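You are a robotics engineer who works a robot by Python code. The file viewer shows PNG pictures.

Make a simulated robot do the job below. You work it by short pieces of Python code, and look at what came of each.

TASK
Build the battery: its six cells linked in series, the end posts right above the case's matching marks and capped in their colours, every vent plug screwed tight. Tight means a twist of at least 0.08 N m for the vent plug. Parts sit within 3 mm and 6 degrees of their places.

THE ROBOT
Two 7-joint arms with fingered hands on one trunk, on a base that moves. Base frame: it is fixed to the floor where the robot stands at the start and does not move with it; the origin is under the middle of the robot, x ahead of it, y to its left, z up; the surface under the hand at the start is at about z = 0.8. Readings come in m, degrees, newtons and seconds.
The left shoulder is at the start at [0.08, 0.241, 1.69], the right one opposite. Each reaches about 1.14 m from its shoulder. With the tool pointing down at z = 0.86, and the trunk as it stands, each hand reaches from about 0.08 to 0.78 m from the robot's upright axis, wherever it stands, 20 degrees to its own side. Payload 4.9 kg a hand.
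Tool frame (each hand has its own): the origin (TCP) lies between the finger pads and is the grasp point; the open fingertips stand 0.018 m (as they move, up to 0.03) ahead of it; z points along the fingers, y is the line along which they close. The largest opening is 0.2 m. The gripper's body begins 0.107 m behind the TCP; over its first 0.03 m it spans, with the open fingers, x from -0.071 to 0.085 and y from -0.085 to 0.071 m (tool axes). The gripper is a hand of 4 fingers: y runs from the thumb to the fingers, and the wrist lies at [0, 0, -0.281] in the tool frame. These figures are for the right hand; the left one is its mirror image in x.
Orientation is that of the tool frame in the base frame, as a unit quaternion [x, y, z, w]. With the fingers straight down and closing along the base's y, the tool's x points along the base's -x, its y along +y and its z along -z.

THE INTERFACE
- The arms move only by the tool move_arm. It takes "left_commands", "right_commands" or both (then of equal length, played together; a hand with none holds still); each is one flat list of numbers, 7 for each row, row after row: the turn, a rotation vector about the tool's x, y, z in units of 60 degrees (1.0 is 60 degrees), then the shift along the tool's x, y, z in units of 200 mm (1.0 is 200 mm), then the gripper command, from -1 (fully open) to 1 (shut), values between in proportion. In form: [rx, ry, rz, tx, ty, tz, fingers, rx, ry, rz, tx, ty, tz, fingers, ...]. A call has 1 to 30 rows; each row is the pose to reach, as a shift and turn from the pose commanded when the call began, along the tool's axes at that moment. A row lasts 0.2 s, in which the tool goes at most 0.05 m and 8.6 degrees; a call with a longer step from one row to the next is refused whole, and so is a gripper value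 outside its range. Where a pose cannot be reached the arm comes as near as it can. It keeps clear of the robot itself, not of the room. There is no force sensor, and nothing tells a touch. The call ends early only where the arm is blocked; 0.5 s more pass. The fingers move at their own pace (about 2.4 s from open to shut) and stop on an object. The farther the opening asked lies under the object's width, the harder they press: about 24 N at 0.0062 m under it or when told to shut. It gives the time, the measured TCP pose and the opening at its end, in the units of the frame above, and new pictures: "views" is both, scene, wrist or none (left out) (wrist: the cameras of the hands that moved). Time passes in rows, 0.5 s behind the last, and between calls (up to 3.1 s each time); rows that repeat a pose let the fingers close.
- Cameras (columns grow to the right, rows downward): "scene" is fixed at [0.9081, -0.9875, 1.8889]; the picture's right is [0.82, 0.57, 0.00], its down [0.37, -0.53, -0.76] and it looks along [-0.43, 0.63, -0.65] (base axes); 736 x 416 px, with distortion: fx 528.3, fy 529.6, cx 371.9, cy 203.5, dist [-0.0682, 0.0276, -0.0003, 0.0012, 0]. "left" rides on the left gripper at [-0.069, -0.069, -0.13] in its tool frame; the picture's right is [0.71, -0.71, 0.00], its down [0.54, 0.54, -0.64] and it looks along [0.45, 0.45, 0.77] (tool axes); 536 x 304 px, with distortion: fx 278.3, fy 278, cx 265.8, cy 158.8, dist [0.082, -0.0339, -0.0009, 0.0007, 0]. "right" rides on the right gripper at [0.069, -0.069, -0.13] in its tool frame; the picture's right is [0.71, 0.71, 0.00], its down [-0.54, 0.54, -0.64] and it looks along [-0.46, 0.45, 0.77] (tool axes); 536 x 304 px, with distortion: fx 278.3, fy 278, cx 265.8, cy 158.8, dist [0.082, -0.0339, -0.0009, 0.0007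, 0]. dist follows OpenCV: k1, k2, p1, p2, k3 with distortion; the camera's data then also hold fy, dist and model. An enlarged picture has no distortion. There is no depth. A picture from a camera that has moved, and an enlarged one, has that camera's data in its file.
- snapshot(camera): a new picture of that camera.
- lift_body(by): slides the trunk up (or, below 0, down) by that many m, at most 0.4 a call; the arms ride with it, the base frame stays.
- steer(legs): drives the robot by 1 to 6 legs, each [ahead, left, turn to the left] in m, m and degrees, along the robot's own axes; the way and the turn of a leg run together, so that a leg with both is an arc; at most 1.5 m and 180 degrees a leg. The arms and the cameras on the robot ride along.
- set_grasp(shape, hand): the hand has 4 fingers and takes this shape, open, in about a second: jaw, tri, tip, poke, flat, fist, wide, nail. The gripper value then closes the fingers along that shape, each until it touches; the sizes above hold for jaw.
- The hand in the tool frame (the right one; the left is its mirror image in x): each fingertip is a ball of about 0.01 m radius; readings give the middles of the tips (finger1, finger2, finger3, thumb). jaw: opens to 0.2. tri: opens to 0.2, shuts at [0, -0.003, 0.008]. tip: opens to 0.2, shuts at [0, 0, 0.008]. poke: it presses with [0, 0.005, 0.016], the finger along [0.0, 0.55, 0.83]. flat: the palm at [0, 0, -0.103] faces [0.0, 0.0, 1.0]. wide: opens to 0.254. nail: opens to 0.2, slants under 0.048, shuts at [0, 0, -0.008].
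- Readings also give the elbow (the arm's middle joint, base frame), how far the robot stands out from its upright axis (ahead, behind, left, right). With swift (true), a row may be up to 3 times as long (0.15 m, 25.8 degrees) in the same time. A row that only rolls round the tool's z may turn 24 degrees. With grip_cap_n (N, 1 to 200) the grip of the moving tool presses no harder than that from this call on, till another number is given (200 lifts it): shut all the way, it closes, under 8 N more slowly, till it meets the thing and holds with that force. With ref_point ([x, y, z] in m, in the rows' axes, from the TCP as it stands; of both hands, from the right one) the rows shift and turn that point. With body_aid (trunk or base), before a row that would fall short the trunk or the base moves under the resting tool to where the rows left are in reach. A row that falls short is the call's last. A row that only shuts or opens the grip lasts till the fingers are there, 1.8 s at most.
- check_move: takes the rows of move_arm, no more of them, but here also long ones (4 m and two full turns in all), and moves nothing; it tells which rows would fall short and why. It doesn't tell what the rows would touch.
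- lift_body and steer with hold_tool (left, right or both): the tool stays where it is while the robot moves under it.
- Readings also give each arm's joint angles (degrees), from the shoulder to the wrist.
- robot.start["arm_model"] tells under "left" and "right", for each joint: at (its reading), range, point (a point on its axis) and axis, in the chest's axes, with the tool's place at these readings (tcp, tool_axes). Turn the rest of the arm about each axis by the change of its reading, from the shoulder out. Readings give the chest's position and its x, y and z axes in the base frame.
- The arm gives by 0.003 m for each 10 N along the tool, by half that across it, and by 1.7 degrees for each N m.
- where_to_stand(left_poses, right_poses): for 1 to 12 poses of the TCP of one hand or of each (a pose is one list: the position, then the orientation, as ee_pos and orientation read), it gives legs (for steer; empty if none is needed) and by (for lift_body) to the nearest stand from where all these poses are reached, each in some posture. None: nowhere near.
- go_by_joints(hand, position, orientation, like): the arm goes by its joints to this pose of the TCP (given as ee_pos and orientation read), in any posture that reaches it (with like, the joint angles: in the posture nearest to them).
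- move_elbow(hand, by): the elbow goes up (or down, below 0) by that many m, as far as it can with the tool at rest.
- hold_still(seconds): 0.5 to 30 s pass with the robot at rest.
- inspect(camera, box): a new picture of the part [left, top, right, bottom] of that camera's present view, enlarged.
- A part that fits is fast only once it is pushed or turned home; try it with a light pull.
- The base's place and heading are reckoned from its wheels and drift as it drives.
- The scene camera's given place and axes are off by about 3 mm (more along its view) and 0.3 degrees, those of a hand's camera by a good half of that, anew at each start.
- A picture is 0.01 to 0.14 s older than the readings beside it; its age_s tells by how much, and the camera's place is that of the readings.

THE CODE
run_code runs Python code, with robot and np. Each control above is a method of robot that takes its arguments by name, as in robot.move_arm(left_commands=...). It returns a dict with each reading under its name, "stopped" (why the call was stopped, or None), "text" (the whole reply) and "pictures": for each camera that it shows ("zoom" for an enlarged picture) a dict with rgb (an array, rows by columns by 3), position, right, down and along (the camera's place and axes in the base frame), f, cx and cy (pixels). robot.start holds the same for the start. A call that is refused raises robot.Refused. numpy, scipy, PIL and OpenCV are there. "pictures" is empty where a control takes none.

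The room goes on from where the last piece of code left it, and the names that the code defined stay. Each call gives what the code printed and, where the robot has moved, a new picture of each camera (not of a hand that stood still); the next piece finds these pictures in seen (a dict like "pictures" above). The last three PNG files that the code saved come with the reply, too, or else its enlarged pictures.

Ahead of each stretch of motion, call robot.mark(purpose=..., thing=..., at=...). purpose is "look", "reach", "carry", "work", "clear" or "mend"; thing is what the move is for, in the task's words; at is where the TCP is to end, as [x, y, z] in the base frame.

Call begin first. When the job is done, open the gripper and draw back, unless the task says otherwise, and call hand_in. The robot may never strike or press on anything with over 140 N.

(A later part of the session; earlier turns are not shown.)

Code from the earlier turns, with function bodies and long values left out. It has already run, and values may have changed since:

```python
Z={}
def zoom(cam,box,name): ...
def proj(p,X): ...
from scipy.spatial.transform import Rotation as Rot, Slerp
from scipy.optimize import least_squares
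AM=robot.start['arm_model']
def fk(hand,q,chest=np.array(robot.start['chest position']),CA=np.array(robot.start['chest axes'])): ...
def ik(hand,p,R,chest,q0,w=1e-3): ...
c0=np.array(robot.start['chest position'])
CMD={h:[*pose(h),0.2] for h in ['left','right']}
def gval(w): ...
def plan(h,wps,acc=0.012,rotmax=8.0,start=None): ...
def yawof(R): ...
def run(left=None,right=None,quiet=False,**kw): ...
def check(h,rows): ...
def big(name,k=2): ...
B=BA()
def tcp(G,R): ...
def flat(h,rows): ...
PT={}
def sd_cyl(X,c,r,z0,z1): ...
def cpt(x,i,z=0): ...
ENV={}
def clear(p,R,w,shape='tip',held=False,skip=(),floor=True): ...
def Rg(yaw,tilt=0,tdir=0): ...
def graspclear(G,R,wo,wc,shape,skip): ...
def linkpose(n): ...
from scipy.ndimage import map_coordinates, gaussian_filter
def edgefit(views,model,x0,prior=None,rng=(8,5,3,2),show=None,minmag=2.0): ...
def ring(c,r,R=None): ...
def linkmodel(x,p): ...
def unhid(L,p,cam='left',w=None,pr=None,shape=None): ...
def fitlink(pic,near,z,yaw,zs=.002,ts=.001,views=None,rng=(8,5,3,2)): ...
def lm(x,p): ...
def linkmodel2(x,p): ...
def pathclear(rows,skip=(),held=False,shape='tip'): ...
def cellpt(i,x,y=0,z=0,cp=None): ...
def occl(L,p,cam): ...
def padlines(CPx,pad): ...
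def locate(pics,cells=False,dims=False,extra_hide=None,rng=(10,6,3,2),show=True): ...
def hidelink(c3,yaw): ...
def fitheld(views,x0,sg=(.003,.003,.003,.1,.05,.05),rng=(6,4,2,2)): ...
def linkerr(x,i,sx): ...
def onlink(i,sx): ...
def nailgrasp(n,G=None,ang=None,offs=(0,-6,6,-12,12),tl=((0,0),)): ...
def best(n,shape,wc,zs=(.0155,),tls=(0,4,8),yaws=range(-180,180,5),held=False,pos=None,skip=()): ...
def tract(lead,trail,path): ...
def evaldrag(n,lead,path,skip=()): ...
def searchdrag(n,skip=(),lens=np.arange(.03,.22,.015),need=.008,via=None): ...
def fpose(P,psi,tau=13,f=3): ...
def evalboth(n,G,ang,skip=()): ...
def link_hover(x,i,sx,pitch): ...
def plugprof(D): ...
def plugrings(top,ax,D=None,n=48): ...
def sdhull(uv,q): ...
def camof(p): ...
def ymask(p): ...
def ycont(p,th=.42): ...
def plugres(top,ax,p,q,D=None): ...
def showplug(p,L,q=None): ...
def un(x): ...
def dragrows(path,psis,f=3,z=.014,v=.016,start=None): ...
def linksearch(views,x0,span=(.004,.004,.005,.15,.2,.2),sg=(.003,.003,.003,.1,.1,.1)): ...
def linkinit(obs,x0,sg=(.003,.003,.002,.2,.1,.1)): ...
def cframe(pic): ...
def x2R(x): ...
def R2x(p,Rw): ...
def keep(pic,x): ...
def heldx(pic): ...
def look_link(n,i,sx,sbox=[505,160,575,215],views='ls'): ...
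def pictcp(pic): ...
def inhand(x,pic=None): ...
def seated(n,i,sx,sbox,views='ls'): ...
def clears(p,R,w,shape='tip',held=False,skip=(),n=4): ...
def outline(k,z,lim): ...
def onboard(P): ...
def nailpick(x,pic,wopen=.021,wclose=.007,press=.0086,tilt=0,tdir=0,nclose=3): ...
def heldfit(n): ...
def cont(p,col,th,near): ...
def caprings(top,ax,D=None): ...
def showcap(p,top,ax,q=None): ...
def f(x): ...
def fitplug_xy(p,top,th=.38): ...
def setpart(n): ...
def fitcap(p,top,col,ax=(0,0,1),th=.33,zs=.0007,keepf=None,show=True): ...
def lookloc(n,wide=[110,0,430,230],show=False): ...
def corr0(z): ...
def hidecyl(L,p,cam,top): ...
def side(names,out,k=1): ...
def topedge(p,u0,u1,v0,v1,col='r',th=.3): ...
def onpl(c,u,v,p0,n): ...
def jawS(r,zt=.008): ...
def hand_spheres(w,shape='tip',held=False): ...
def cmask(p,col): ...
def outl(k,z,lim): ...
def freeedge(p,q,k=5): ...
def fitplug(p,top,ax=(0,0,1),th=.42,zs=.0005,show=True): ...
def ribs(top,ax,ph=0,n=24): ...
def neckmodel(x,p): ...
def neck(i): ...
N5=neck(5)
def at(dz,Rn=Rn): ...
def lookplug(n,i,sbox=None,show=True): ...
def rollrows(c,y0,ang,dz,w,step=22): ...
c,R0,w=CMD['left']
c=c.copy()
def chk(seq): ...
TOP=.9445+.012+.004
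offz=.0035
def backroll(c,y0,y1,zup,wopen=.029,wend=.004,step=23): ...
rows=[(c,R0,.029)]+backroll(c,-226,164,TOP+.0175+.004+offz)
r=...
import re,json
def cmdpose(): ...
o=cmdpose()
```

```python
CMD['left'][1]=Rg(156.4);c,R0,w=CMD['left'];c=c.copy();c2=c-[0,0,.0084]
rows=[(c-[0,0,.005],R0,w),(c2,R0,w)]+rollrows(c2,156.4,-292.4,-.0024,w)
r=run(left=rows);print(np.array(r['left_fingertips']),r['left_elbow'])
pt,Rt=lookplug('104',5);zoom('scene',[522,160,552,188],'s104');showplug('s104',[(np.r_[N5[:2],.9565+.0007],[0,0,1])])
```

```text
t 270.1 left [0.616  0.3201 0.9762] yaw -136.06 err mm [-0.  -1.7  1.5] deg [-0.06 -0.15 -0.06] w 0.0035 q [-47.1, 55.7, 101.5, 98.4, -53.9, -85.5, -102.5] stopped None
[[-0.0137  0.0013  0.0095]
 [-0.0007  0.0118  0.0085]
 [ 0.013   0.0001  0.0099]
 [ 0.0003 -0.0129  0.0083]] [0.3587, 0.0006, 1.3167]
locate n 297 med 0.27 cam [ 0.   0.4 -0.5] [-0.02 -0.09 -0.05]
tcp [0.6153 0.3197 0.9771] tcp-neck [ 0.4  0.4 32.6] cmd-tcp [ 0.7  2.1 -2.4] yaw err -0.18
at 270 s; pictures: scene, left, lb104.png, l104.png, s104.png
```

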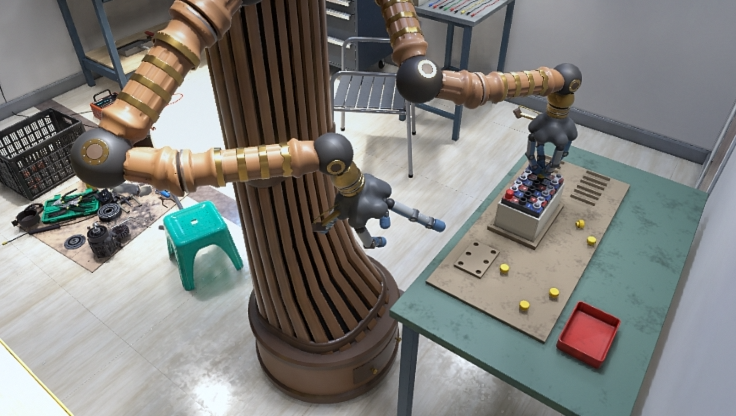

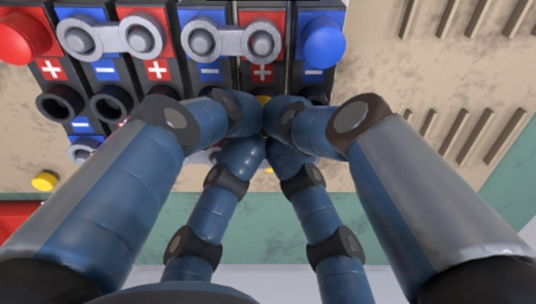

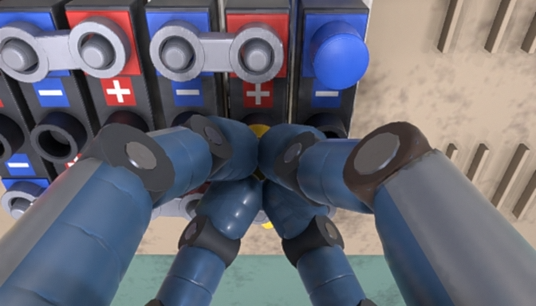

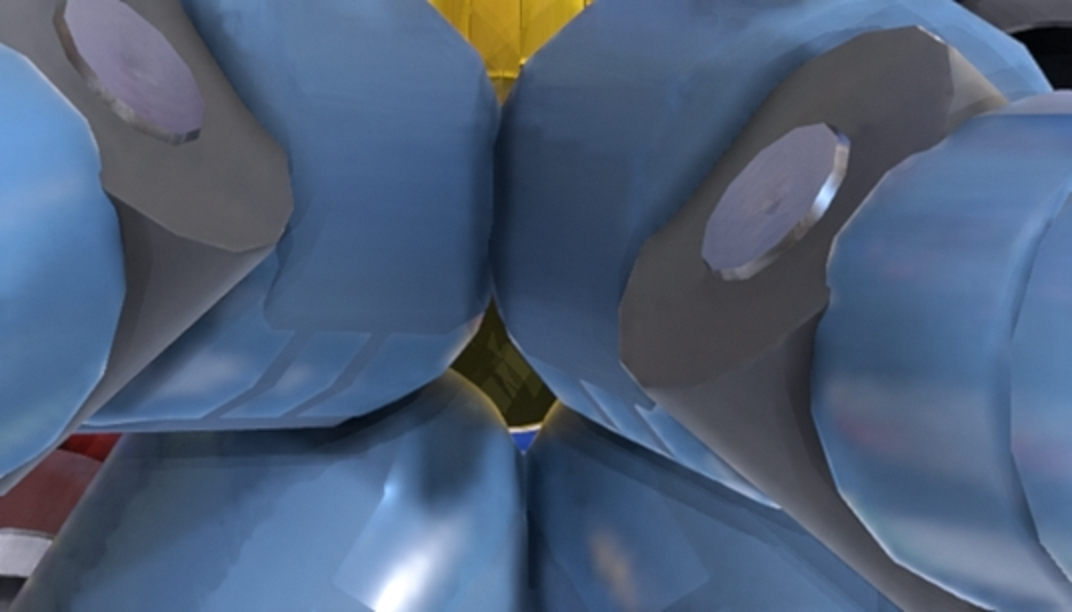

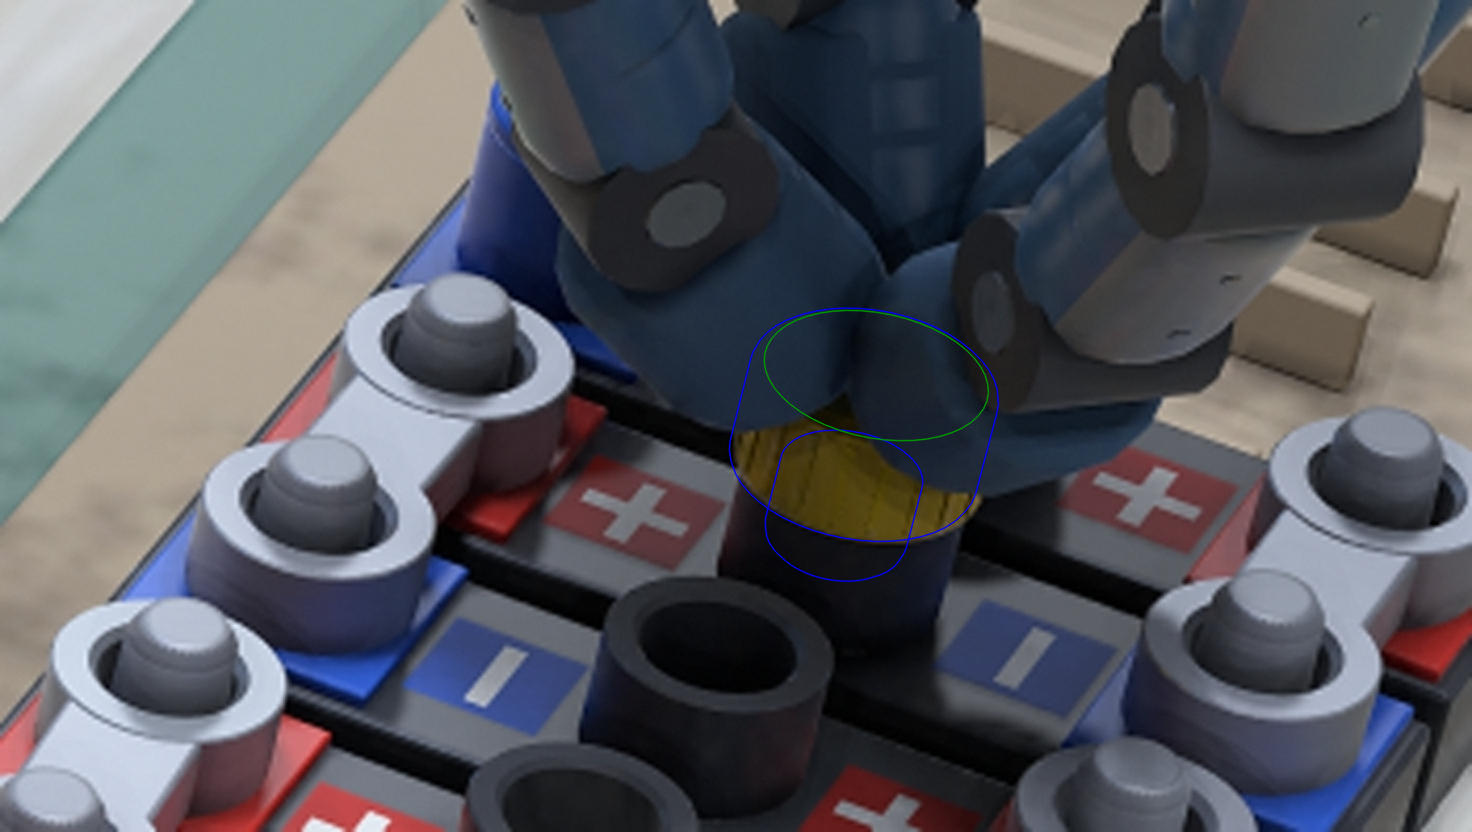

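```python
SC=robot.snapshot(camera='scene')['pictures']['scene'];Z['sfull']=SC
def sbox(P,h=14):
    uv=proj(SC,np.array([P]))[0];return [int(round(uv[0]-h*.9)),int(round(uv[1]-h/2)),int(round(uv[0]+h*.9)),int(round(uv[1]+h/2))]
print(sbox(N5+[0,0,.006]),proj(B.cam('s104','scene'),np.array([N5+[0,0,.006]])))
def plugstate(n,i,g0=None,show=False,pic=None):
    N=neck(i)
    if pic is None: pic='sp'+n;zoom('scene',sbox(N+[0,0,.006],22),pic)
    c=B.cam(pic,'scene');im=Z[pic]['rgb'].astype(float);Y=gaussian_filter(im[...,0]-im[...,2],.7);az=np.arctan2(*(c['position']-N)[1::-1])
    # lower edge of the head: height over the neck's top
    gs=np.arange(-.003,.011,.00005);th=az+np.radians(np.linspace(-50,35,35));prof=[]
    for g in gs:
        uv=proj(c,N+np.c_[.012*np.cos(th),.012*np.sin(th),0*th+g]);prof.append(map_coordinates(Y,[uv[:,1],uv[:,0]],order=1))
    prof=np.array(prof);d=gaussian_filter(np.gradient(prof,axis=0),(2,1)).clip(0).mean(1);g=gs[d.argmax()]
    th=az+np.radians(np.arange(-62,62,.5));L=0
    for dz in np.arange(.0012,.0045,.0004):
        uv=proj(c,N+np.c_[.0121*np.cos(th),.0121*np.sin(th),0*th+g+dz]);L=L+map_coordinates(gaussian_filter(im[...,0]+im[...,1],.5),[uv[:,1],uv[:,0]],order=1)
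    L=np.log(L);L=L-gaussian_filter(L,16);L=L.clip(-.15,.15)*np.hanning(len(L))**.5
    amp={k:np.abs((L*np.exp(-1j*k*th)).sum()) for k in (14,16,18,20,22,24)};ph=np.degrees(-np.angle((L*np.exp(-1j*18*th)).sum()))/18%20
    print(n,'cell',i,'gap mm',round(g*1000,2),'rib phase',round(ph,1),'amp',{k:round(v,1) for k,v in amp.items()} if show else round(amp[18],1));return g,ph,L
for p in ('s103','s104'): plugstate(p,5,pic=p,show=True)
g,ph,L=plugstate('104',5,show=True);big('sp104')
```

```text
[527, 167, 553, 181] [[430.7089 213.9954]]
s103 cell 5 gap mm 3.45 rib phase 1.6 amp {14: np.float64(0.4), 16: np.float64(1.3), 18: np.float64(0.6), 20: np.float64(2.4), 22: np.float64(2.8), 24: np.float64(0.8)}
s104 cell 5 gap mm 1.15 rib phase 19.8 amp {14: np.float64(0.9), 16: np.float64(1.9), 18: np.float64(1.5), 20: np.float64(1.7), 22: np.float64(2.4), 24: np.float64(1.0)}
104 cell 5 gap mm 1.05 rib phase 18.6 amp {14: np.float64(1.0), 16: np.float64(1.3), 18: np.float64(1.3), 20: np.float64(1.6), 22: np.float64(2.5), 24: np.float64(1.3)}
at 270 s; pictures: sp104.png
```

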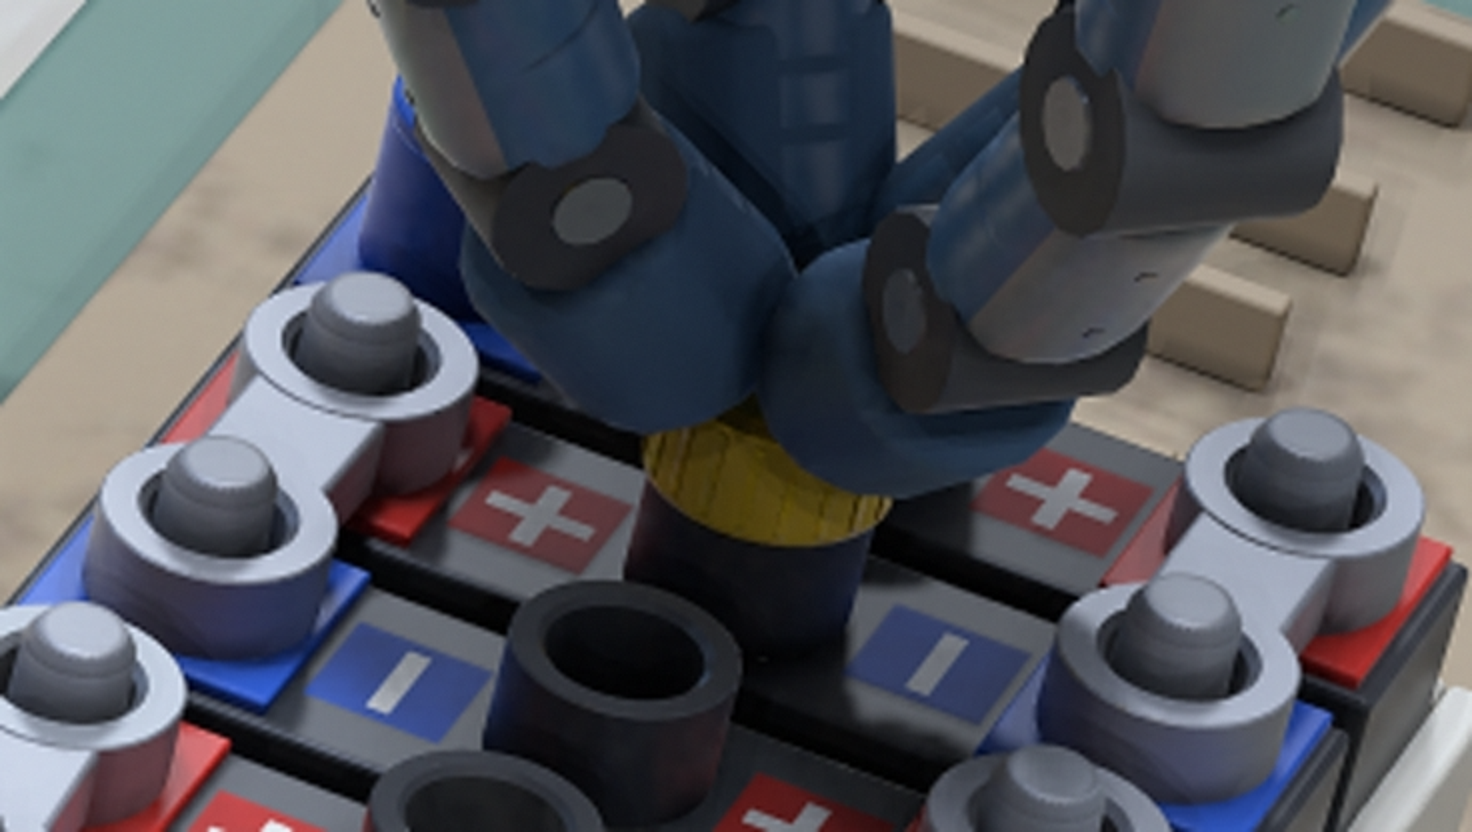

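```python
RB=[244,84,288,109]
zoom('left',RB,'lr104');c,R0,w=CMD['left'];c=c.copy()
r=run(left=rollrows(c,-136,-90,-.0006,w));print(np.array(r['left_fingertips']),r['left_elbow'])
zoom('left',RB,'lr105');g,ph,L=plugstate('105',5);big('sp105');pt,Rt=lookplug('105',5);side(['lr104','lr105'],'cmp')
```

```text
t 271.8 left [0.618  0.3194 0.9769] yaw 133.95 err mm [ 2.  -2.4  2.8] deg [-0.04 -0.11 -0.05] w 0.0034 q [-46.9, 31.4, 77.8, 98.1, -31.3, -103.2, -172.9] stopped None
[[-0.0133  0.0018  0.0073]
 [ 0.0022  0.0133  0.0095]
 [ 0.0126 -0.0015  0.0092]
 [ 0.0003 -0.0129  0.0083]] [0.2774, 0.0937, 1.1963]
105 cell 5 gap mm 0.85 rib phase 4.8 amp 0.7
locate n 298 med 0.3 cam [-0.8  0.1  0.4] [-0.01  0.02 -0.07]
tcp [0.6164 0.3188 0.9767] tcp-neck [ 1.5 -0.5 32.2] cmd-tcp [-0.4  3.  -2.6] yaw err -0.09
at 272 s; pictures: scene, left, lb105.png, l105.png, cmp.png
```

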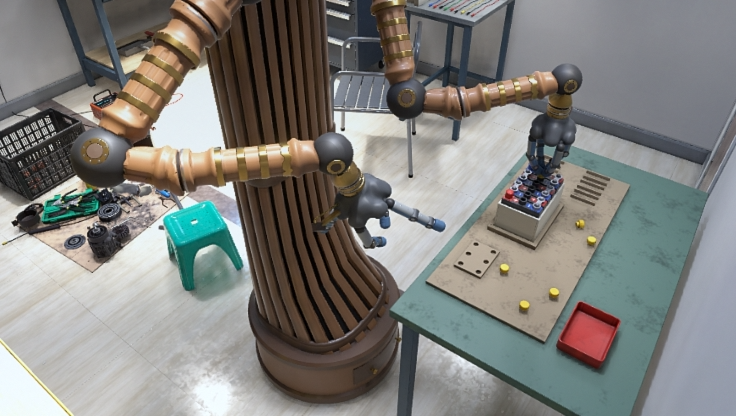

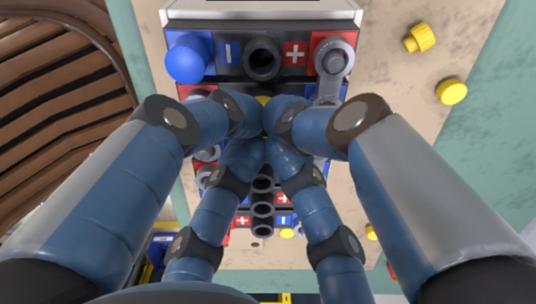

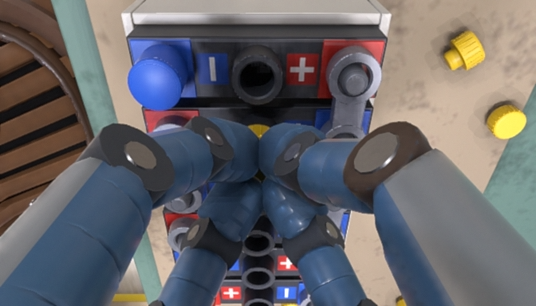

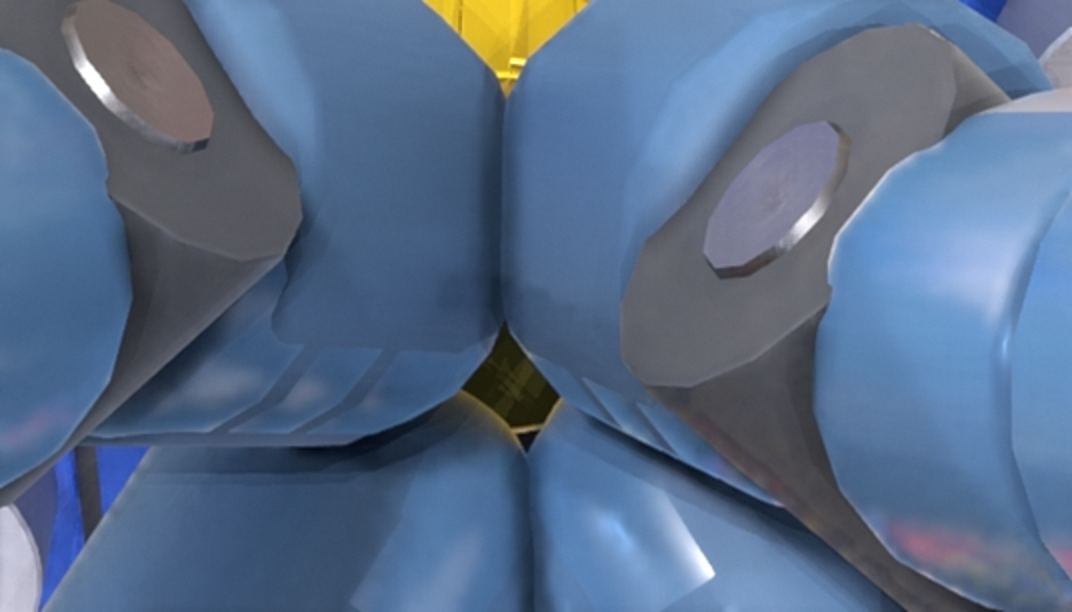

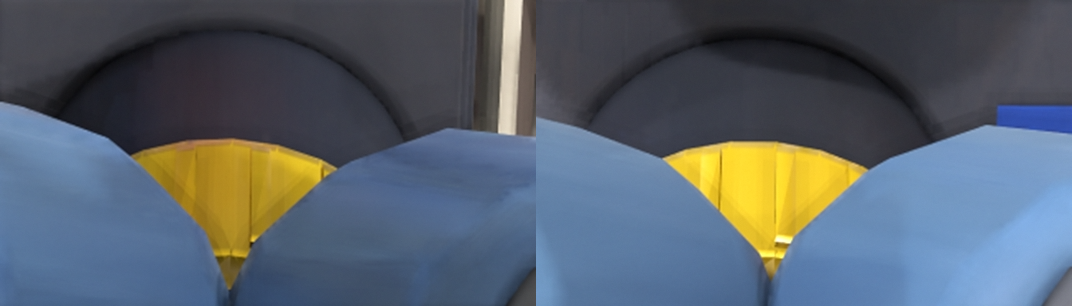

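```python
def yawprec(n,boxes=([165,10,365,125],[170,150,370,265],[110,0,430,230])):
    names=[]
    for k,b in enumerate(boxes): zoom('left',list(b),f'ly{n}_{k}');names.append(f'ly{n}_{k}')
    p,R_=pictcp(names[0]);locate(names,extra_hide=lambda L,pp,cam:hidecyl(L,pp,cam,np.r_[p[:2],.957]),show=False)
    o,M=cframe(names[0]);o0,M0=corr0(Z[names[0]]);D=M*M0.inv();Rt=D*R_;pt=o+D.apply(p-o0)
    e=np.degrees((Rt*CMD['left'][1].inv()).as_rotvec());print(n,'rot err',e.round(3),'raw',np.degrees((R_*CMD['left'][1].inv()).as_rotvec()).round(3),'cmd-tcp',((CMD['left'][0]-pt)*1000).round(1));return e
e1=yawprec('105');Z['lfull105']=robot.snapshot(camera='left')['pictures']['left']
c,R0,w=CMD['left'];c=c.copy()
robot.mark(purpose='clear',thing='vent plug of cell 5',at=[float(v) for v in c+[0,0,.01]])
r=run(left=[(c+[0,0,dz],R0,w) for dz in (.004,.008,.010)]);print(np.array(r['left_fingertips']))
e2=yawprec('106');Z['lfull106']=robot.snapshot(camera='left')['pictures']['left'];zoom('left',RB,'lr106');g,ph,L=plugstate('106',5);big('sp106');side(['lr105','lr106'],'cmp')
```

```text
locate n 533 med 0.27 cam [-1.1  0.6  0.4] [ 0.08  0.05 -0.07]
105 rot err [-0.027 -0.112 -0.063] raw [-0.109 -0.117 -0.152] cmd-tcp [-0.2  3.1 -2.7]
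t 272.9 left [0.6152 0.32   0.9819] yaw 134.10 err mm [-0.8 -1.8 -2.2] deg [-0.09 -0.21  0.1 ] w 0.0034 q [-47.1, 31.3, 77.7, 98.9, -31.3, -103.8, -172.9] stopped None
[[-0.0135  0.0003  0.0091]
 [ 0.      0.0134  0.0095]
 [ 0.0128 -0.0003  0.0092]
 [ 0.0003 -0.0129  0.0083]]
locate n 547 med 0.27 cam [-0.6  0.5  1.2] [-0.01 -0.12  0.01]
106 rot err [ 0.075 -0.053  0.112] raw [ 0.08  -0.138  0.2  ] cmd-tcp [0.4 2.3 3.2]
106 cell 5 gap mm 0.6 rib phase 11.3 amp 0.2
at 273 s; pictures: scene, left, lr106.png, sp106.png, cmp.png
```

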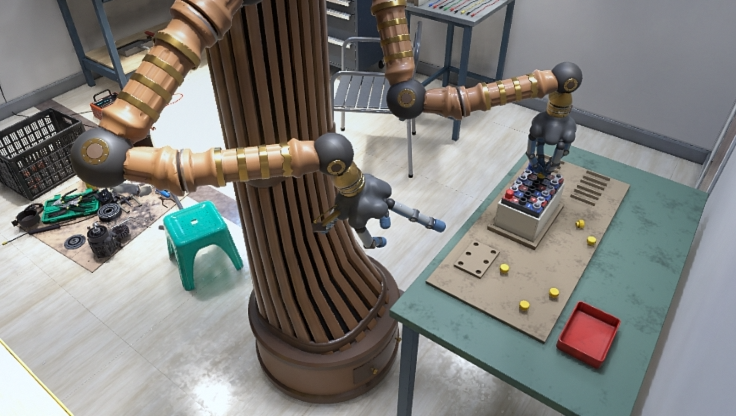

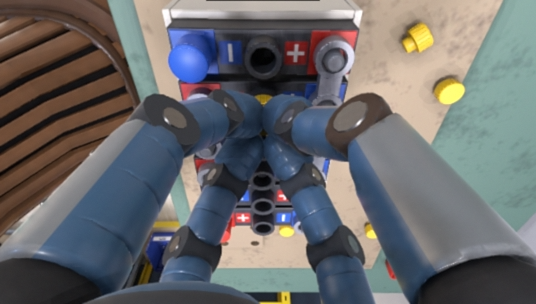

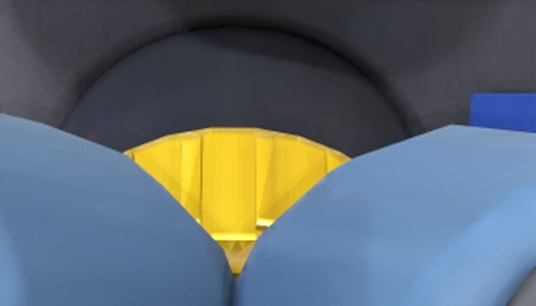

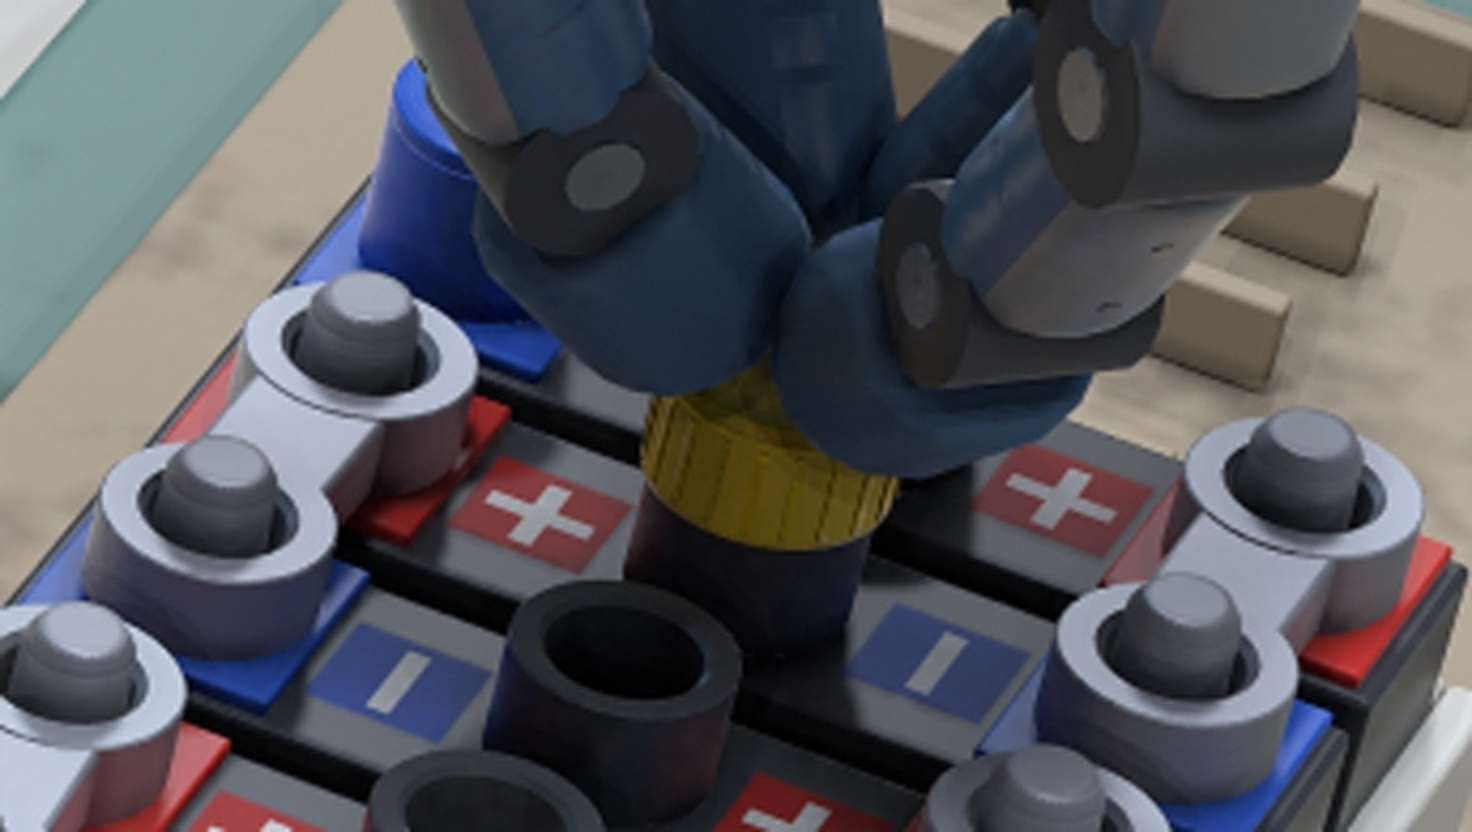

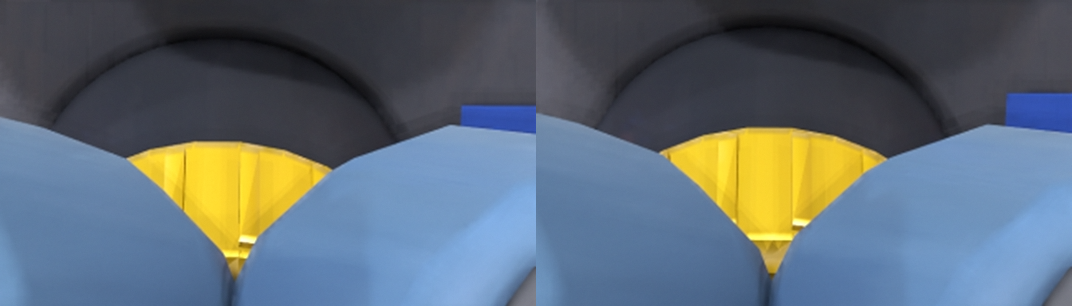

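```python
c,R0,w=CMD['left'];c=c.copy();g=np.r_[c[:2],.9535+.008+.0033]
rows=[(c+[0,0,.001*k],Rg(y),w_) for k,(y,w_) in enumerate(((-214,.012),(-191,.024),(-168,.031),(-145,.031),(-126,.031)))]
R1=Rg(-121);rows+=[(np.r_[c[:2],z],R1,.031) for z in (c[2]-.004,(c[2]+g[2])/2-.005,g[2])]+[(g,R1,.013)]*2
print(min(clear(g-[.0008,.0024,.0033],Rg(y),w_,'jaw',False,['neck5']) for y in (-121,-136,-151) for w_ in (.019,.031)))
robot.mark(purpose='work',thing='vent plug of cell 5 (tighten it)',at=[float(v) for v in g])
r=run(left=rows,swift=True,grip_cap_n=8);print(np.array(r['left_fingertips']))
RS=[244,98,288,123];zoom('left',RS,'lr107');e=yawprec('107')
r=run(left=[(g,Rg(y),.013) for y in (-126,-131)]);print(np.array(r['left_fingertips']));zoom('left',RS,'lr108');e=yawprec('108')
r=run(left=[(g,Rg(y),.013) for y in (-138,-146,-151)]);print(np.array(r['left_fingertips']));zoom('left',RS,'lr109');e=yawprec('109');plugstate('109',5)
side(['lr107','lr108','lr109'],'cmp')
```

```text
(0.0002, 'capB', 'f4s2')
t 275.8 left [0.618  0.3205 0.9605] yaw -120.92 err mm [ 2.  -1.3 -4.3] deg [ 0.16 -0.04  0.08] w 0.0235 q [-48.3, 50.0, 98.3, 96.9, -49.2, -87.8, -83.4] stopped None
[[-0.0218  0.      0.0072]
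 [ 0.      0.019   0.0082]
 [ 0.0186  0.0001  0.0069]
 [ 0.0004 -0.0202  0.0071]]
locate n 287 med 0.26 cam [ 0.8 -1.2 -1.8] [0.01 0.03 0.01]
107 rot err [ 0.241 -0.17  -0.058] raw [ 0.211 -0.19  -0.07 ] cmd-tcp [0.  1.5 4.2]
t 276.6 left [0.617  0.3198 0.961 ] yaw -131.33 err mm [ 1.  -2.  -3.8] deg [ 0.26 -0.01 -0.33] w 0.0224 q [-48.6, 48.4, 96.8, 96.9, -47.9, -89.3, -92.3] stopped None
[[-0.0216  0.0021  0.0084]
 [ 0.0022  0.0193  0.0085]
 [ 0.0176 -0.0016  0.0073]
 [-0.0002 -0.0192  0.0065]]
locate n 315 med 0.28 cam [-1.  -0.4 -2. ] [ 0.01 -0.31  0.04]
108 rot err [ 0.021 -0.154 -0.382] raw [ 0.228 -0.148 -0.151] cmd-tcp [0.1 1.5 4. ]
t 277.6 left [0.6168 0.3197 0.961 ] yaw -150.93 err mm [ 0.8 -2.1 -3.8] deg [0.08 0.14 0.07] w 0.0225 q [-48.9, 44.5, 93.2, 96.8, -44.4, -92.6, -109.1] stopped None
[[-0.0216  0.0021  0.0084]
 [ 0.0023  0.0184  0.0083]
 [ 0.0169 -0.0011  0.0067]
 [-0.0002 -0.0192  0.0065]]
locate n 307 med 0.45 cam [ 0.4 -0.4 -0.9] [-0.09 -0.    0.01]
109 rot err [0.005 0.098 0.036] raw [0.024 0.184 0.05 ] cmd-tcp [-0.1  1.9  4.3]
109 cell 5 gap mm 0.5 rib phase 8.5 amp 4.0
at 278 s; pictures: scene, left, ly109_2.png, sp109.png, cmp.png
```

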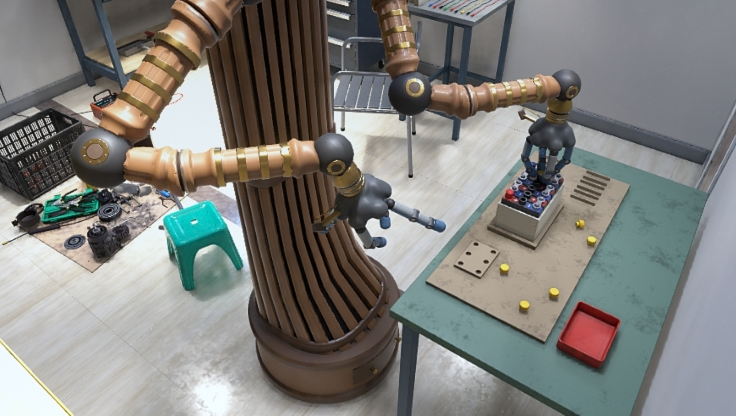

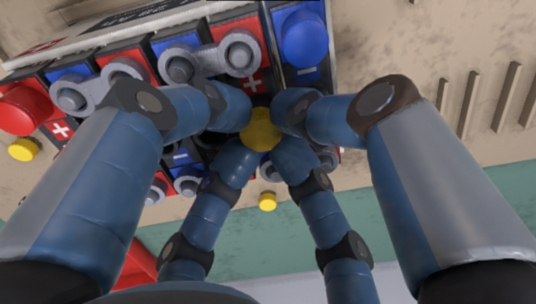

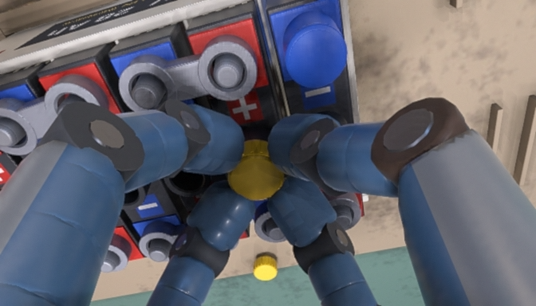

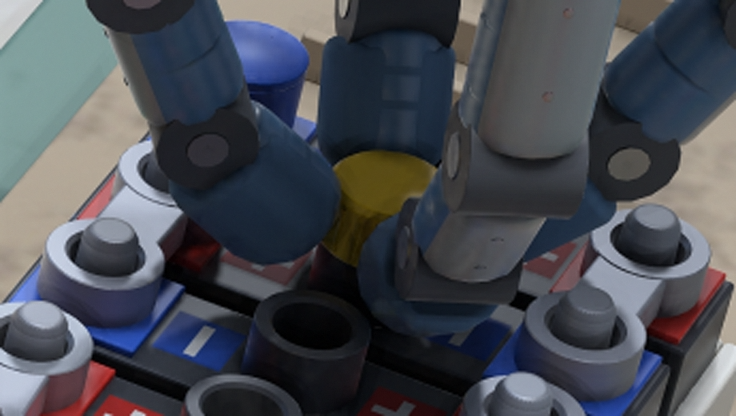

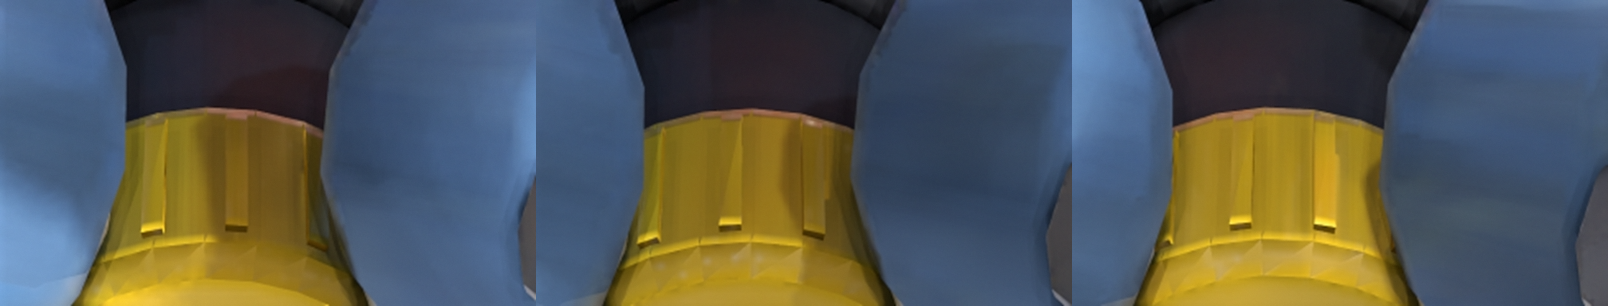

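```python
c,R0,w=CMD['left'];c=c.copy()
r=run(left=[(c+[0,0,dz],Rg(y),.011) for y,dz in ((-151,.0005),(-156,.001),(-162,.0015),(-167,.0015))],grip_cap_n=14);print(np.array(r['left_fingertips']));zoom('left',RS,'lr110');e=yawprec('110');plugstate('110',5)
side(['lr109','lr110'],'cmp')
```

```text
t 278.9 left [0.6165 0.3196 0.961 ] yaw -166.67 err mm [ 0.5 -2.2 -5.3] deg [-0.11 -0.01  0.33] w 0.0228 q [-49.1, 41.3, 90.4, 97.0, -41.2, -95.0, -122.5] stopped None
[[-0.0199  0.0017  0.0074]
 [ 0.0024  0.0184  0.0065]
 [ 0.0176 -0.0015  0.0057]
 [ 0.0002 -0.0185  0.0075]]
locate n 288 med 0.43 cam [ 0.2 -1.4 -0.1] [-0.36 -0.21  0.11]
110 rot err [-0.461 -0.194  0.036] raw [-0.194  0.067  0.253] cmd-tcp [0.  2.2 6.3]
110 cell 5 gap mm 0.7 rib phase 15.9 amp 3.5
at 279 s; pictures: scene, left, ly110_2.png, sp110.png, cmp.png
```

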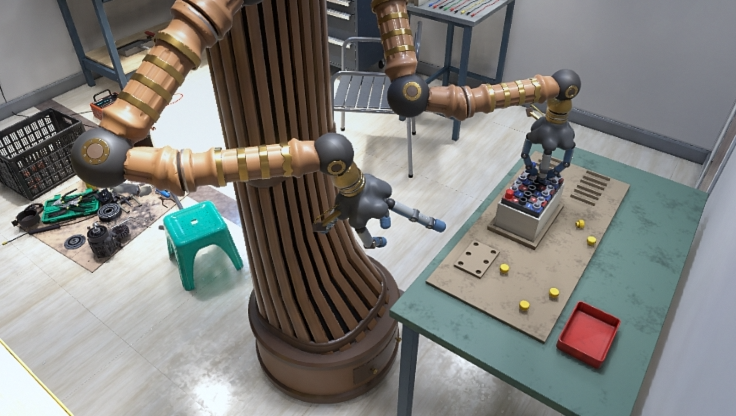

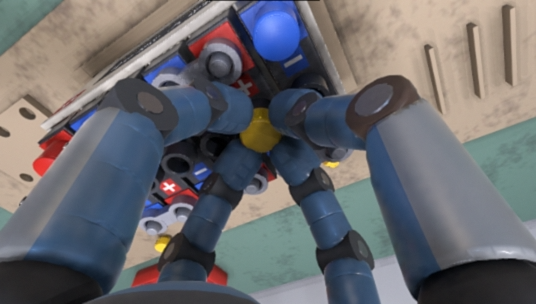

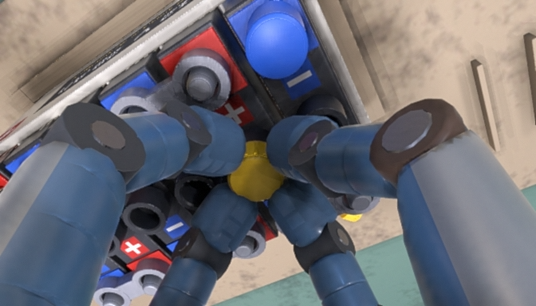

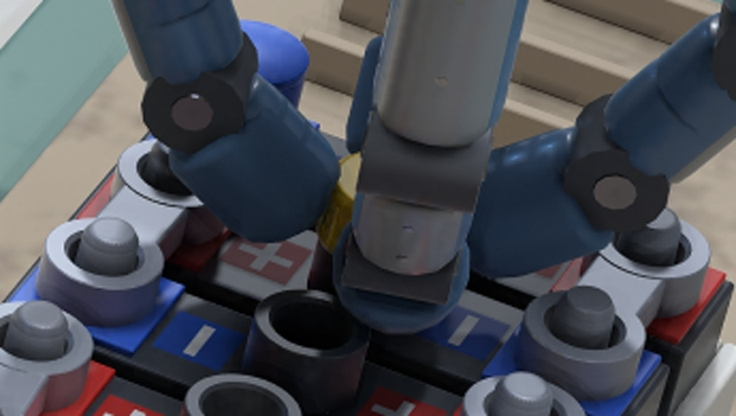

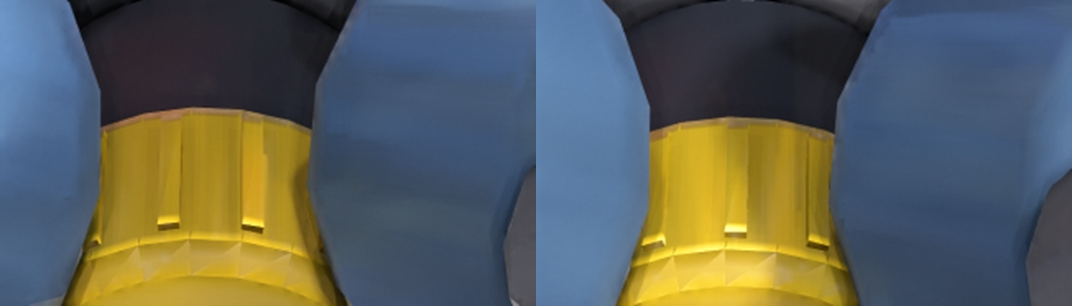

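```python
c,R0,w=CMD['left'];c=c.copy()
robot.mark(purpose='clear',thing='vent plug of cell 5',at=[float(v) for v in c+[0,0,.03]])
rows=[(c-[0,0,.001],R0,.029),(c-[0,0,.001],R0,.029)]+plan('left',[dict(p=c+[0,0,.028],v=.014)],start=(c,R0,.029))
r=run(left=rows,grip_cap_n=10);plugstate('111',5);big('sp111')
def onplug(i): ENV[f'plug{i}']=lambda X:sd_cyl(X,neck(i),.0122,.9445,.9574)
onplug(5)
print(c0)
def swivels(p,R,dz):
    ch=(np.array(r['chest position'])+[0,0,dz]);return ch
print(AM['left'].keys())
```

```text
t 280.4 left [0.6166 0.3209 0.9899] yaw -167.14 err mm [ 0.6 -0.9 -4.4] deg [ 0.01 -0.11 -0.14] w 0.0286 q [-49.0, 42.4, 89.1, 99.8, -42.7, -97.6, -124.0] stopped None
111 cell 5 gap mm 0.45 rib phase 12.9 amp 2.1
[0.0057 0.0016 1.6914]
dict_keys(['at', 'range', 'point', 'axis', 'slides', 'tcp', 'tool_axes'])
at 280 s; pictures: scene, left, sp111.png
```

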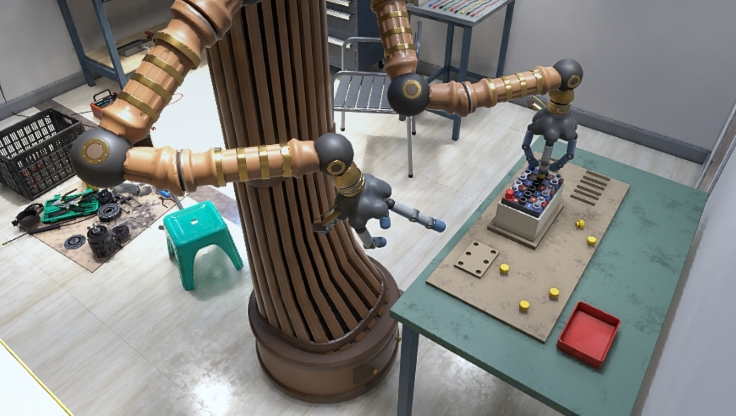

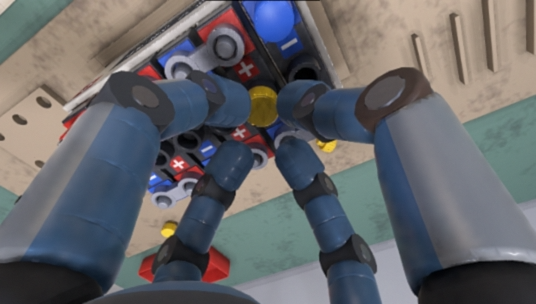

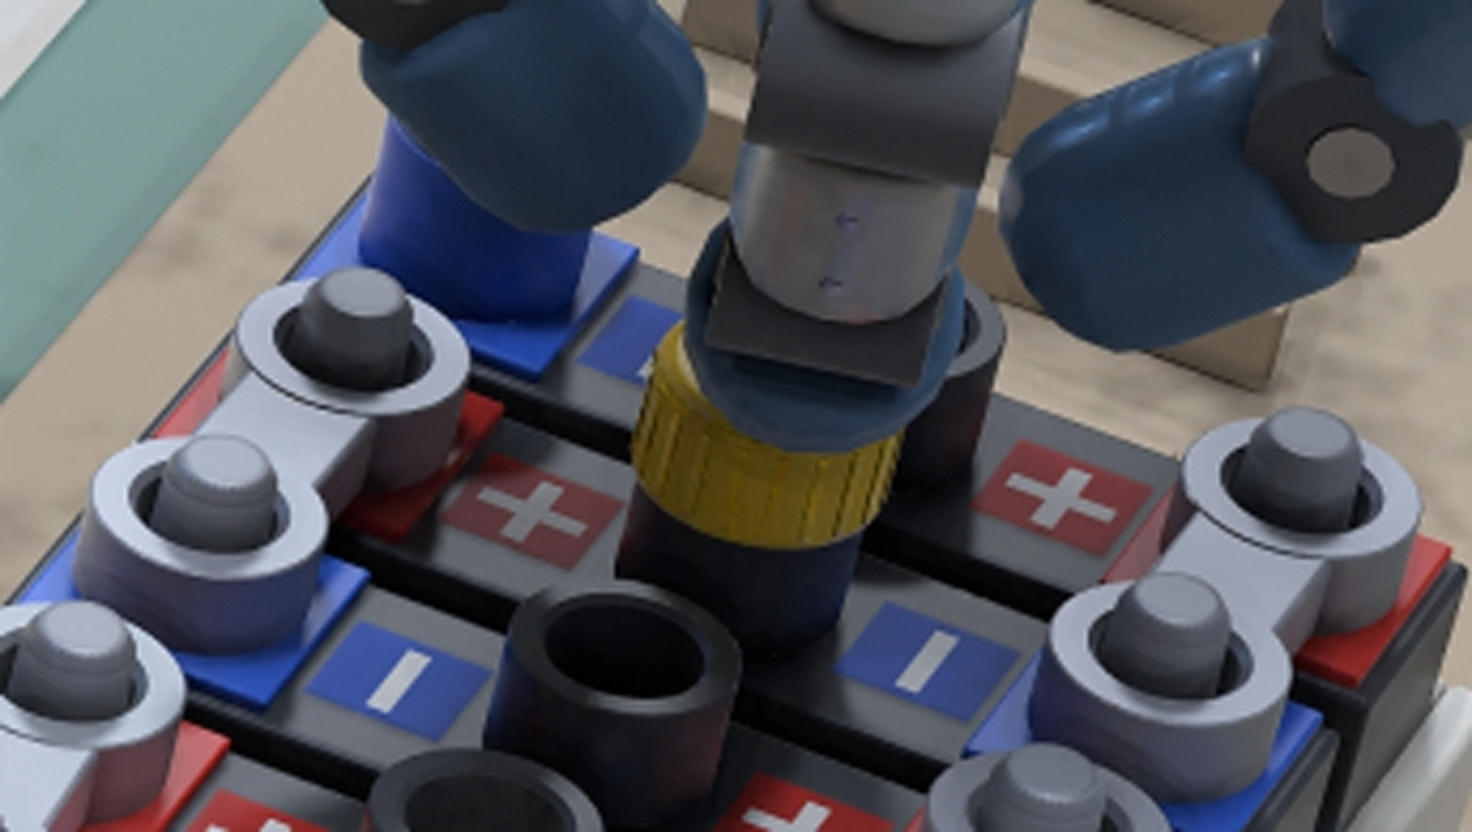

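```python
ch=np.array(r['chest position']);q0=np.array(r['left_joint angles'])
def ikq3(p,R,chest,q3,qs):
    m=AM['left'];lo=np.array(m['range'])[:,0];hi=np.array(m['range'])[:,1];lo=lo.copy();hi=hi.copy();lo[6]=-900;hi[6]=900
    def f(q):
        pp,T_,_=fk('left',q,chest);return np.r_[(pp-p)*1000,Rot.from_matrix(T_@R.as_matrix().T).as_rotvec()*300,(q[2]-q3)]
    r_=least_squares(f,np.clip(qs,lo+.5,hi-.5),bounds=(lo,hi));return r_.x,np.linalg.norm(r_.fun)
for dz in (0,-.05,-.08):
    print('trunk',dz)
    for n in ('A','Bp','Cp','E'):
        q,e=ik('left',np.r_[PT[n][:2],.84],Rg(45),ch+[0,0,dz],np.array([-45,50,90,50,-50,-60,90.]));print('  ',n,q.round(),round(e,2))
    for i in (1,6):
        o=[]
        for q3 in (40,60,80,100,120,135):
            q,e=ikq3(neck(i)+[0,0,.03],Rg(-136),ch+[0,0,dz],q3,np.array([-47,55,q3,98,-53,-85,-102.]));o.append((q3,round(q[5]),round(q[6]+136),round(e)))
        print('   cell',i,'(q3,q6,q7-yaw,err)',o)
```

```text
trunk 0
   A [-62.  53. 102.  68. -57. -68. 118.] 0.0
   Bp [-37.  56.  79.  22. -67. -62. 148.] 0.0
   Cp [-23.  58.  82.  11. -75. -59. 146.] 7.4
   E [ -4.  57.  74.  11. -67. -60. 127.] 0.43
   cell 1 (q3,q6,q7-yaw,err) [(40, -110, 86, 0), (60, -108, 79, 0), (80, -103, 66, 0), (100, -87, 49, 0), (120, -63, 36, 0), (135, -46, 31, 0)]
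   cell 6 (q3,q6,q7-yaw,err) [(40, -109, 68, 0), (60, -107, 60, 0), (80, -101, 48, 0), (100, -86, 32, 0), (120, -63, 20, 0), (135, -45, 15, 0)]
trunk -0.05
   A [-65.  56. 102.  76. -59. -72. 115.] 0.0
   Bp [-47.  57.  86.  41. -64. -69. 138.] 0.0
   Cp [-35.  58.  82.  33. -65. -68. 135.] 0.0
   E [-19.  57.  83.  39. -63. -69. 112.] 0.0
   cell 1 (q3,q6,q7-yaw,err) [(40, -115, 84, 6), (60, -114, 75, 0), (80, -106, 62, 0), (100, -88, 45, 0), (120, -63, 34, 0), (135, -45, 30, 0)]
   cell 6 (q3,q6,q7-yaw,err) [(40, -115, 66, 2), (60, -113, 57, 0), (80, -105, 44, 0), (100, -87, 28, 0), (120, -62, 18, 0), (135, -45, 15, 0)]
trunk -0.08
   A [-66.  58. 102.  79. -60. -74. 114.] 0.0
   Bp [-50.  59.  87.  47. -64. -72. 135.] 0.0
   Cp [-39.  59.  84.  41. -65. -71. 131.] 0.0
   E [-22.  58.  84.  46. -63. -72. 109.] 0.0
   cell 1 (q3,q6,q7-yaw,err) [(40, -115, 77, 22), (60, -115, 70, 5), (80, -108, 59, 0), (100, -88, 43, 0), (120, -62, 33, 0), (135, -44, 31, 0)]
   cell 6 (q3,q6,q7-yaw,err) [(40, -115, 60, 17), (60, -115, 54, 2), (80, -106, 41, 0), (100, -87, 26, 0), (120, -61, 17, 0), (135, -44, 16, 0)]
at 280 s; pictures: none, as the robot has not moved
```

```python
OFJ=np.array([.0006,.002,.0035])
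def goplug(n,yaw,tilt,tdir,via,zc=1.0,w=.032):
    R=Rg(yaw,tilt,tdir);T=tcp(PT[n]-[0,0,.0035],R)+OFJ;up=R.apply([0,0,-1]);c,R0,w0=CMD['left'];y0=via
    A=np.r_[(c[:2]+T[:2])/2,zc];Bq=T+up*.12;Bq[2]=min(zc,Bq[2])
    ys=np.linspace(y0,yaw,4);wp=[dict(p=c+(A-c)*.6+[0,0,.004],R=Rg(ys[1],tilt/3,tdir),b=.03,w=w),dict(p=A+(Bq-A)*.55+[0,0,.012],R=Rg(ys[2],tilt*2/3,tdir),b=.03),dict(p=T+up*.075,R=R,b=.03),dict(p=T+up*.028,v=.025)]
    rows=plan('left',wp,rotmax=19);cl_=[clear(p-OFJ,R_,w_,'jaw',False,[n])[:2] for p,R_,w_ in rows];print(len(rows),min(cl_),[round(yawof(R_)) for p,R_,w_ in rows]);return rows,T,R,min(cl_)[0]
rows,T,R,mc=goplug('E',58,6,182,-167);check('left',rows+[(T,R,.03)])
if mc>.008:
    robot.mark(purpose='reach',thing='vent plug at the far edge',at=[float(v) for v in T])
    r=run(left=rows,swift=True);zoom('left',[205,60,335,190],'l112');t=fitplug('l112',PT['E'],zs=.00005)
```

```text
16 (0.0171, 'plug5') [-161, -149, -132, -113, -95, -76, -57, -38, -19, 0, 18, 37, 53, 58, 58, 58]
every row is in reach
left fingertips at the last pose, as now bent (base frame): [[0.828, 0.287, 0.834], [0.794, 0.279, 0.831], [0.803, 0.247, 0.832], [0.835, 0.254, 0.835]]
t 284.2 left [0.81   0.2654 0.8687] yaw 57.68 err mm [-0.1 -2.6 -2.1] deg [ 0.33 -0.4  -0.13] w 0.032 q [-24.7, 63.0, 107.4, 49.5, -74.7, -54.6, 113.8] stopped None
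plug [0.8152 0.2696 0.835 ] rel [  5.    2.5 -32.1] tool [-2.7  0.  32.4] pictcp-cmd [ 0.3  0.3 -1.1] n 100 med 0.55
at 284 s; pictures: scene, left, l112.png
```

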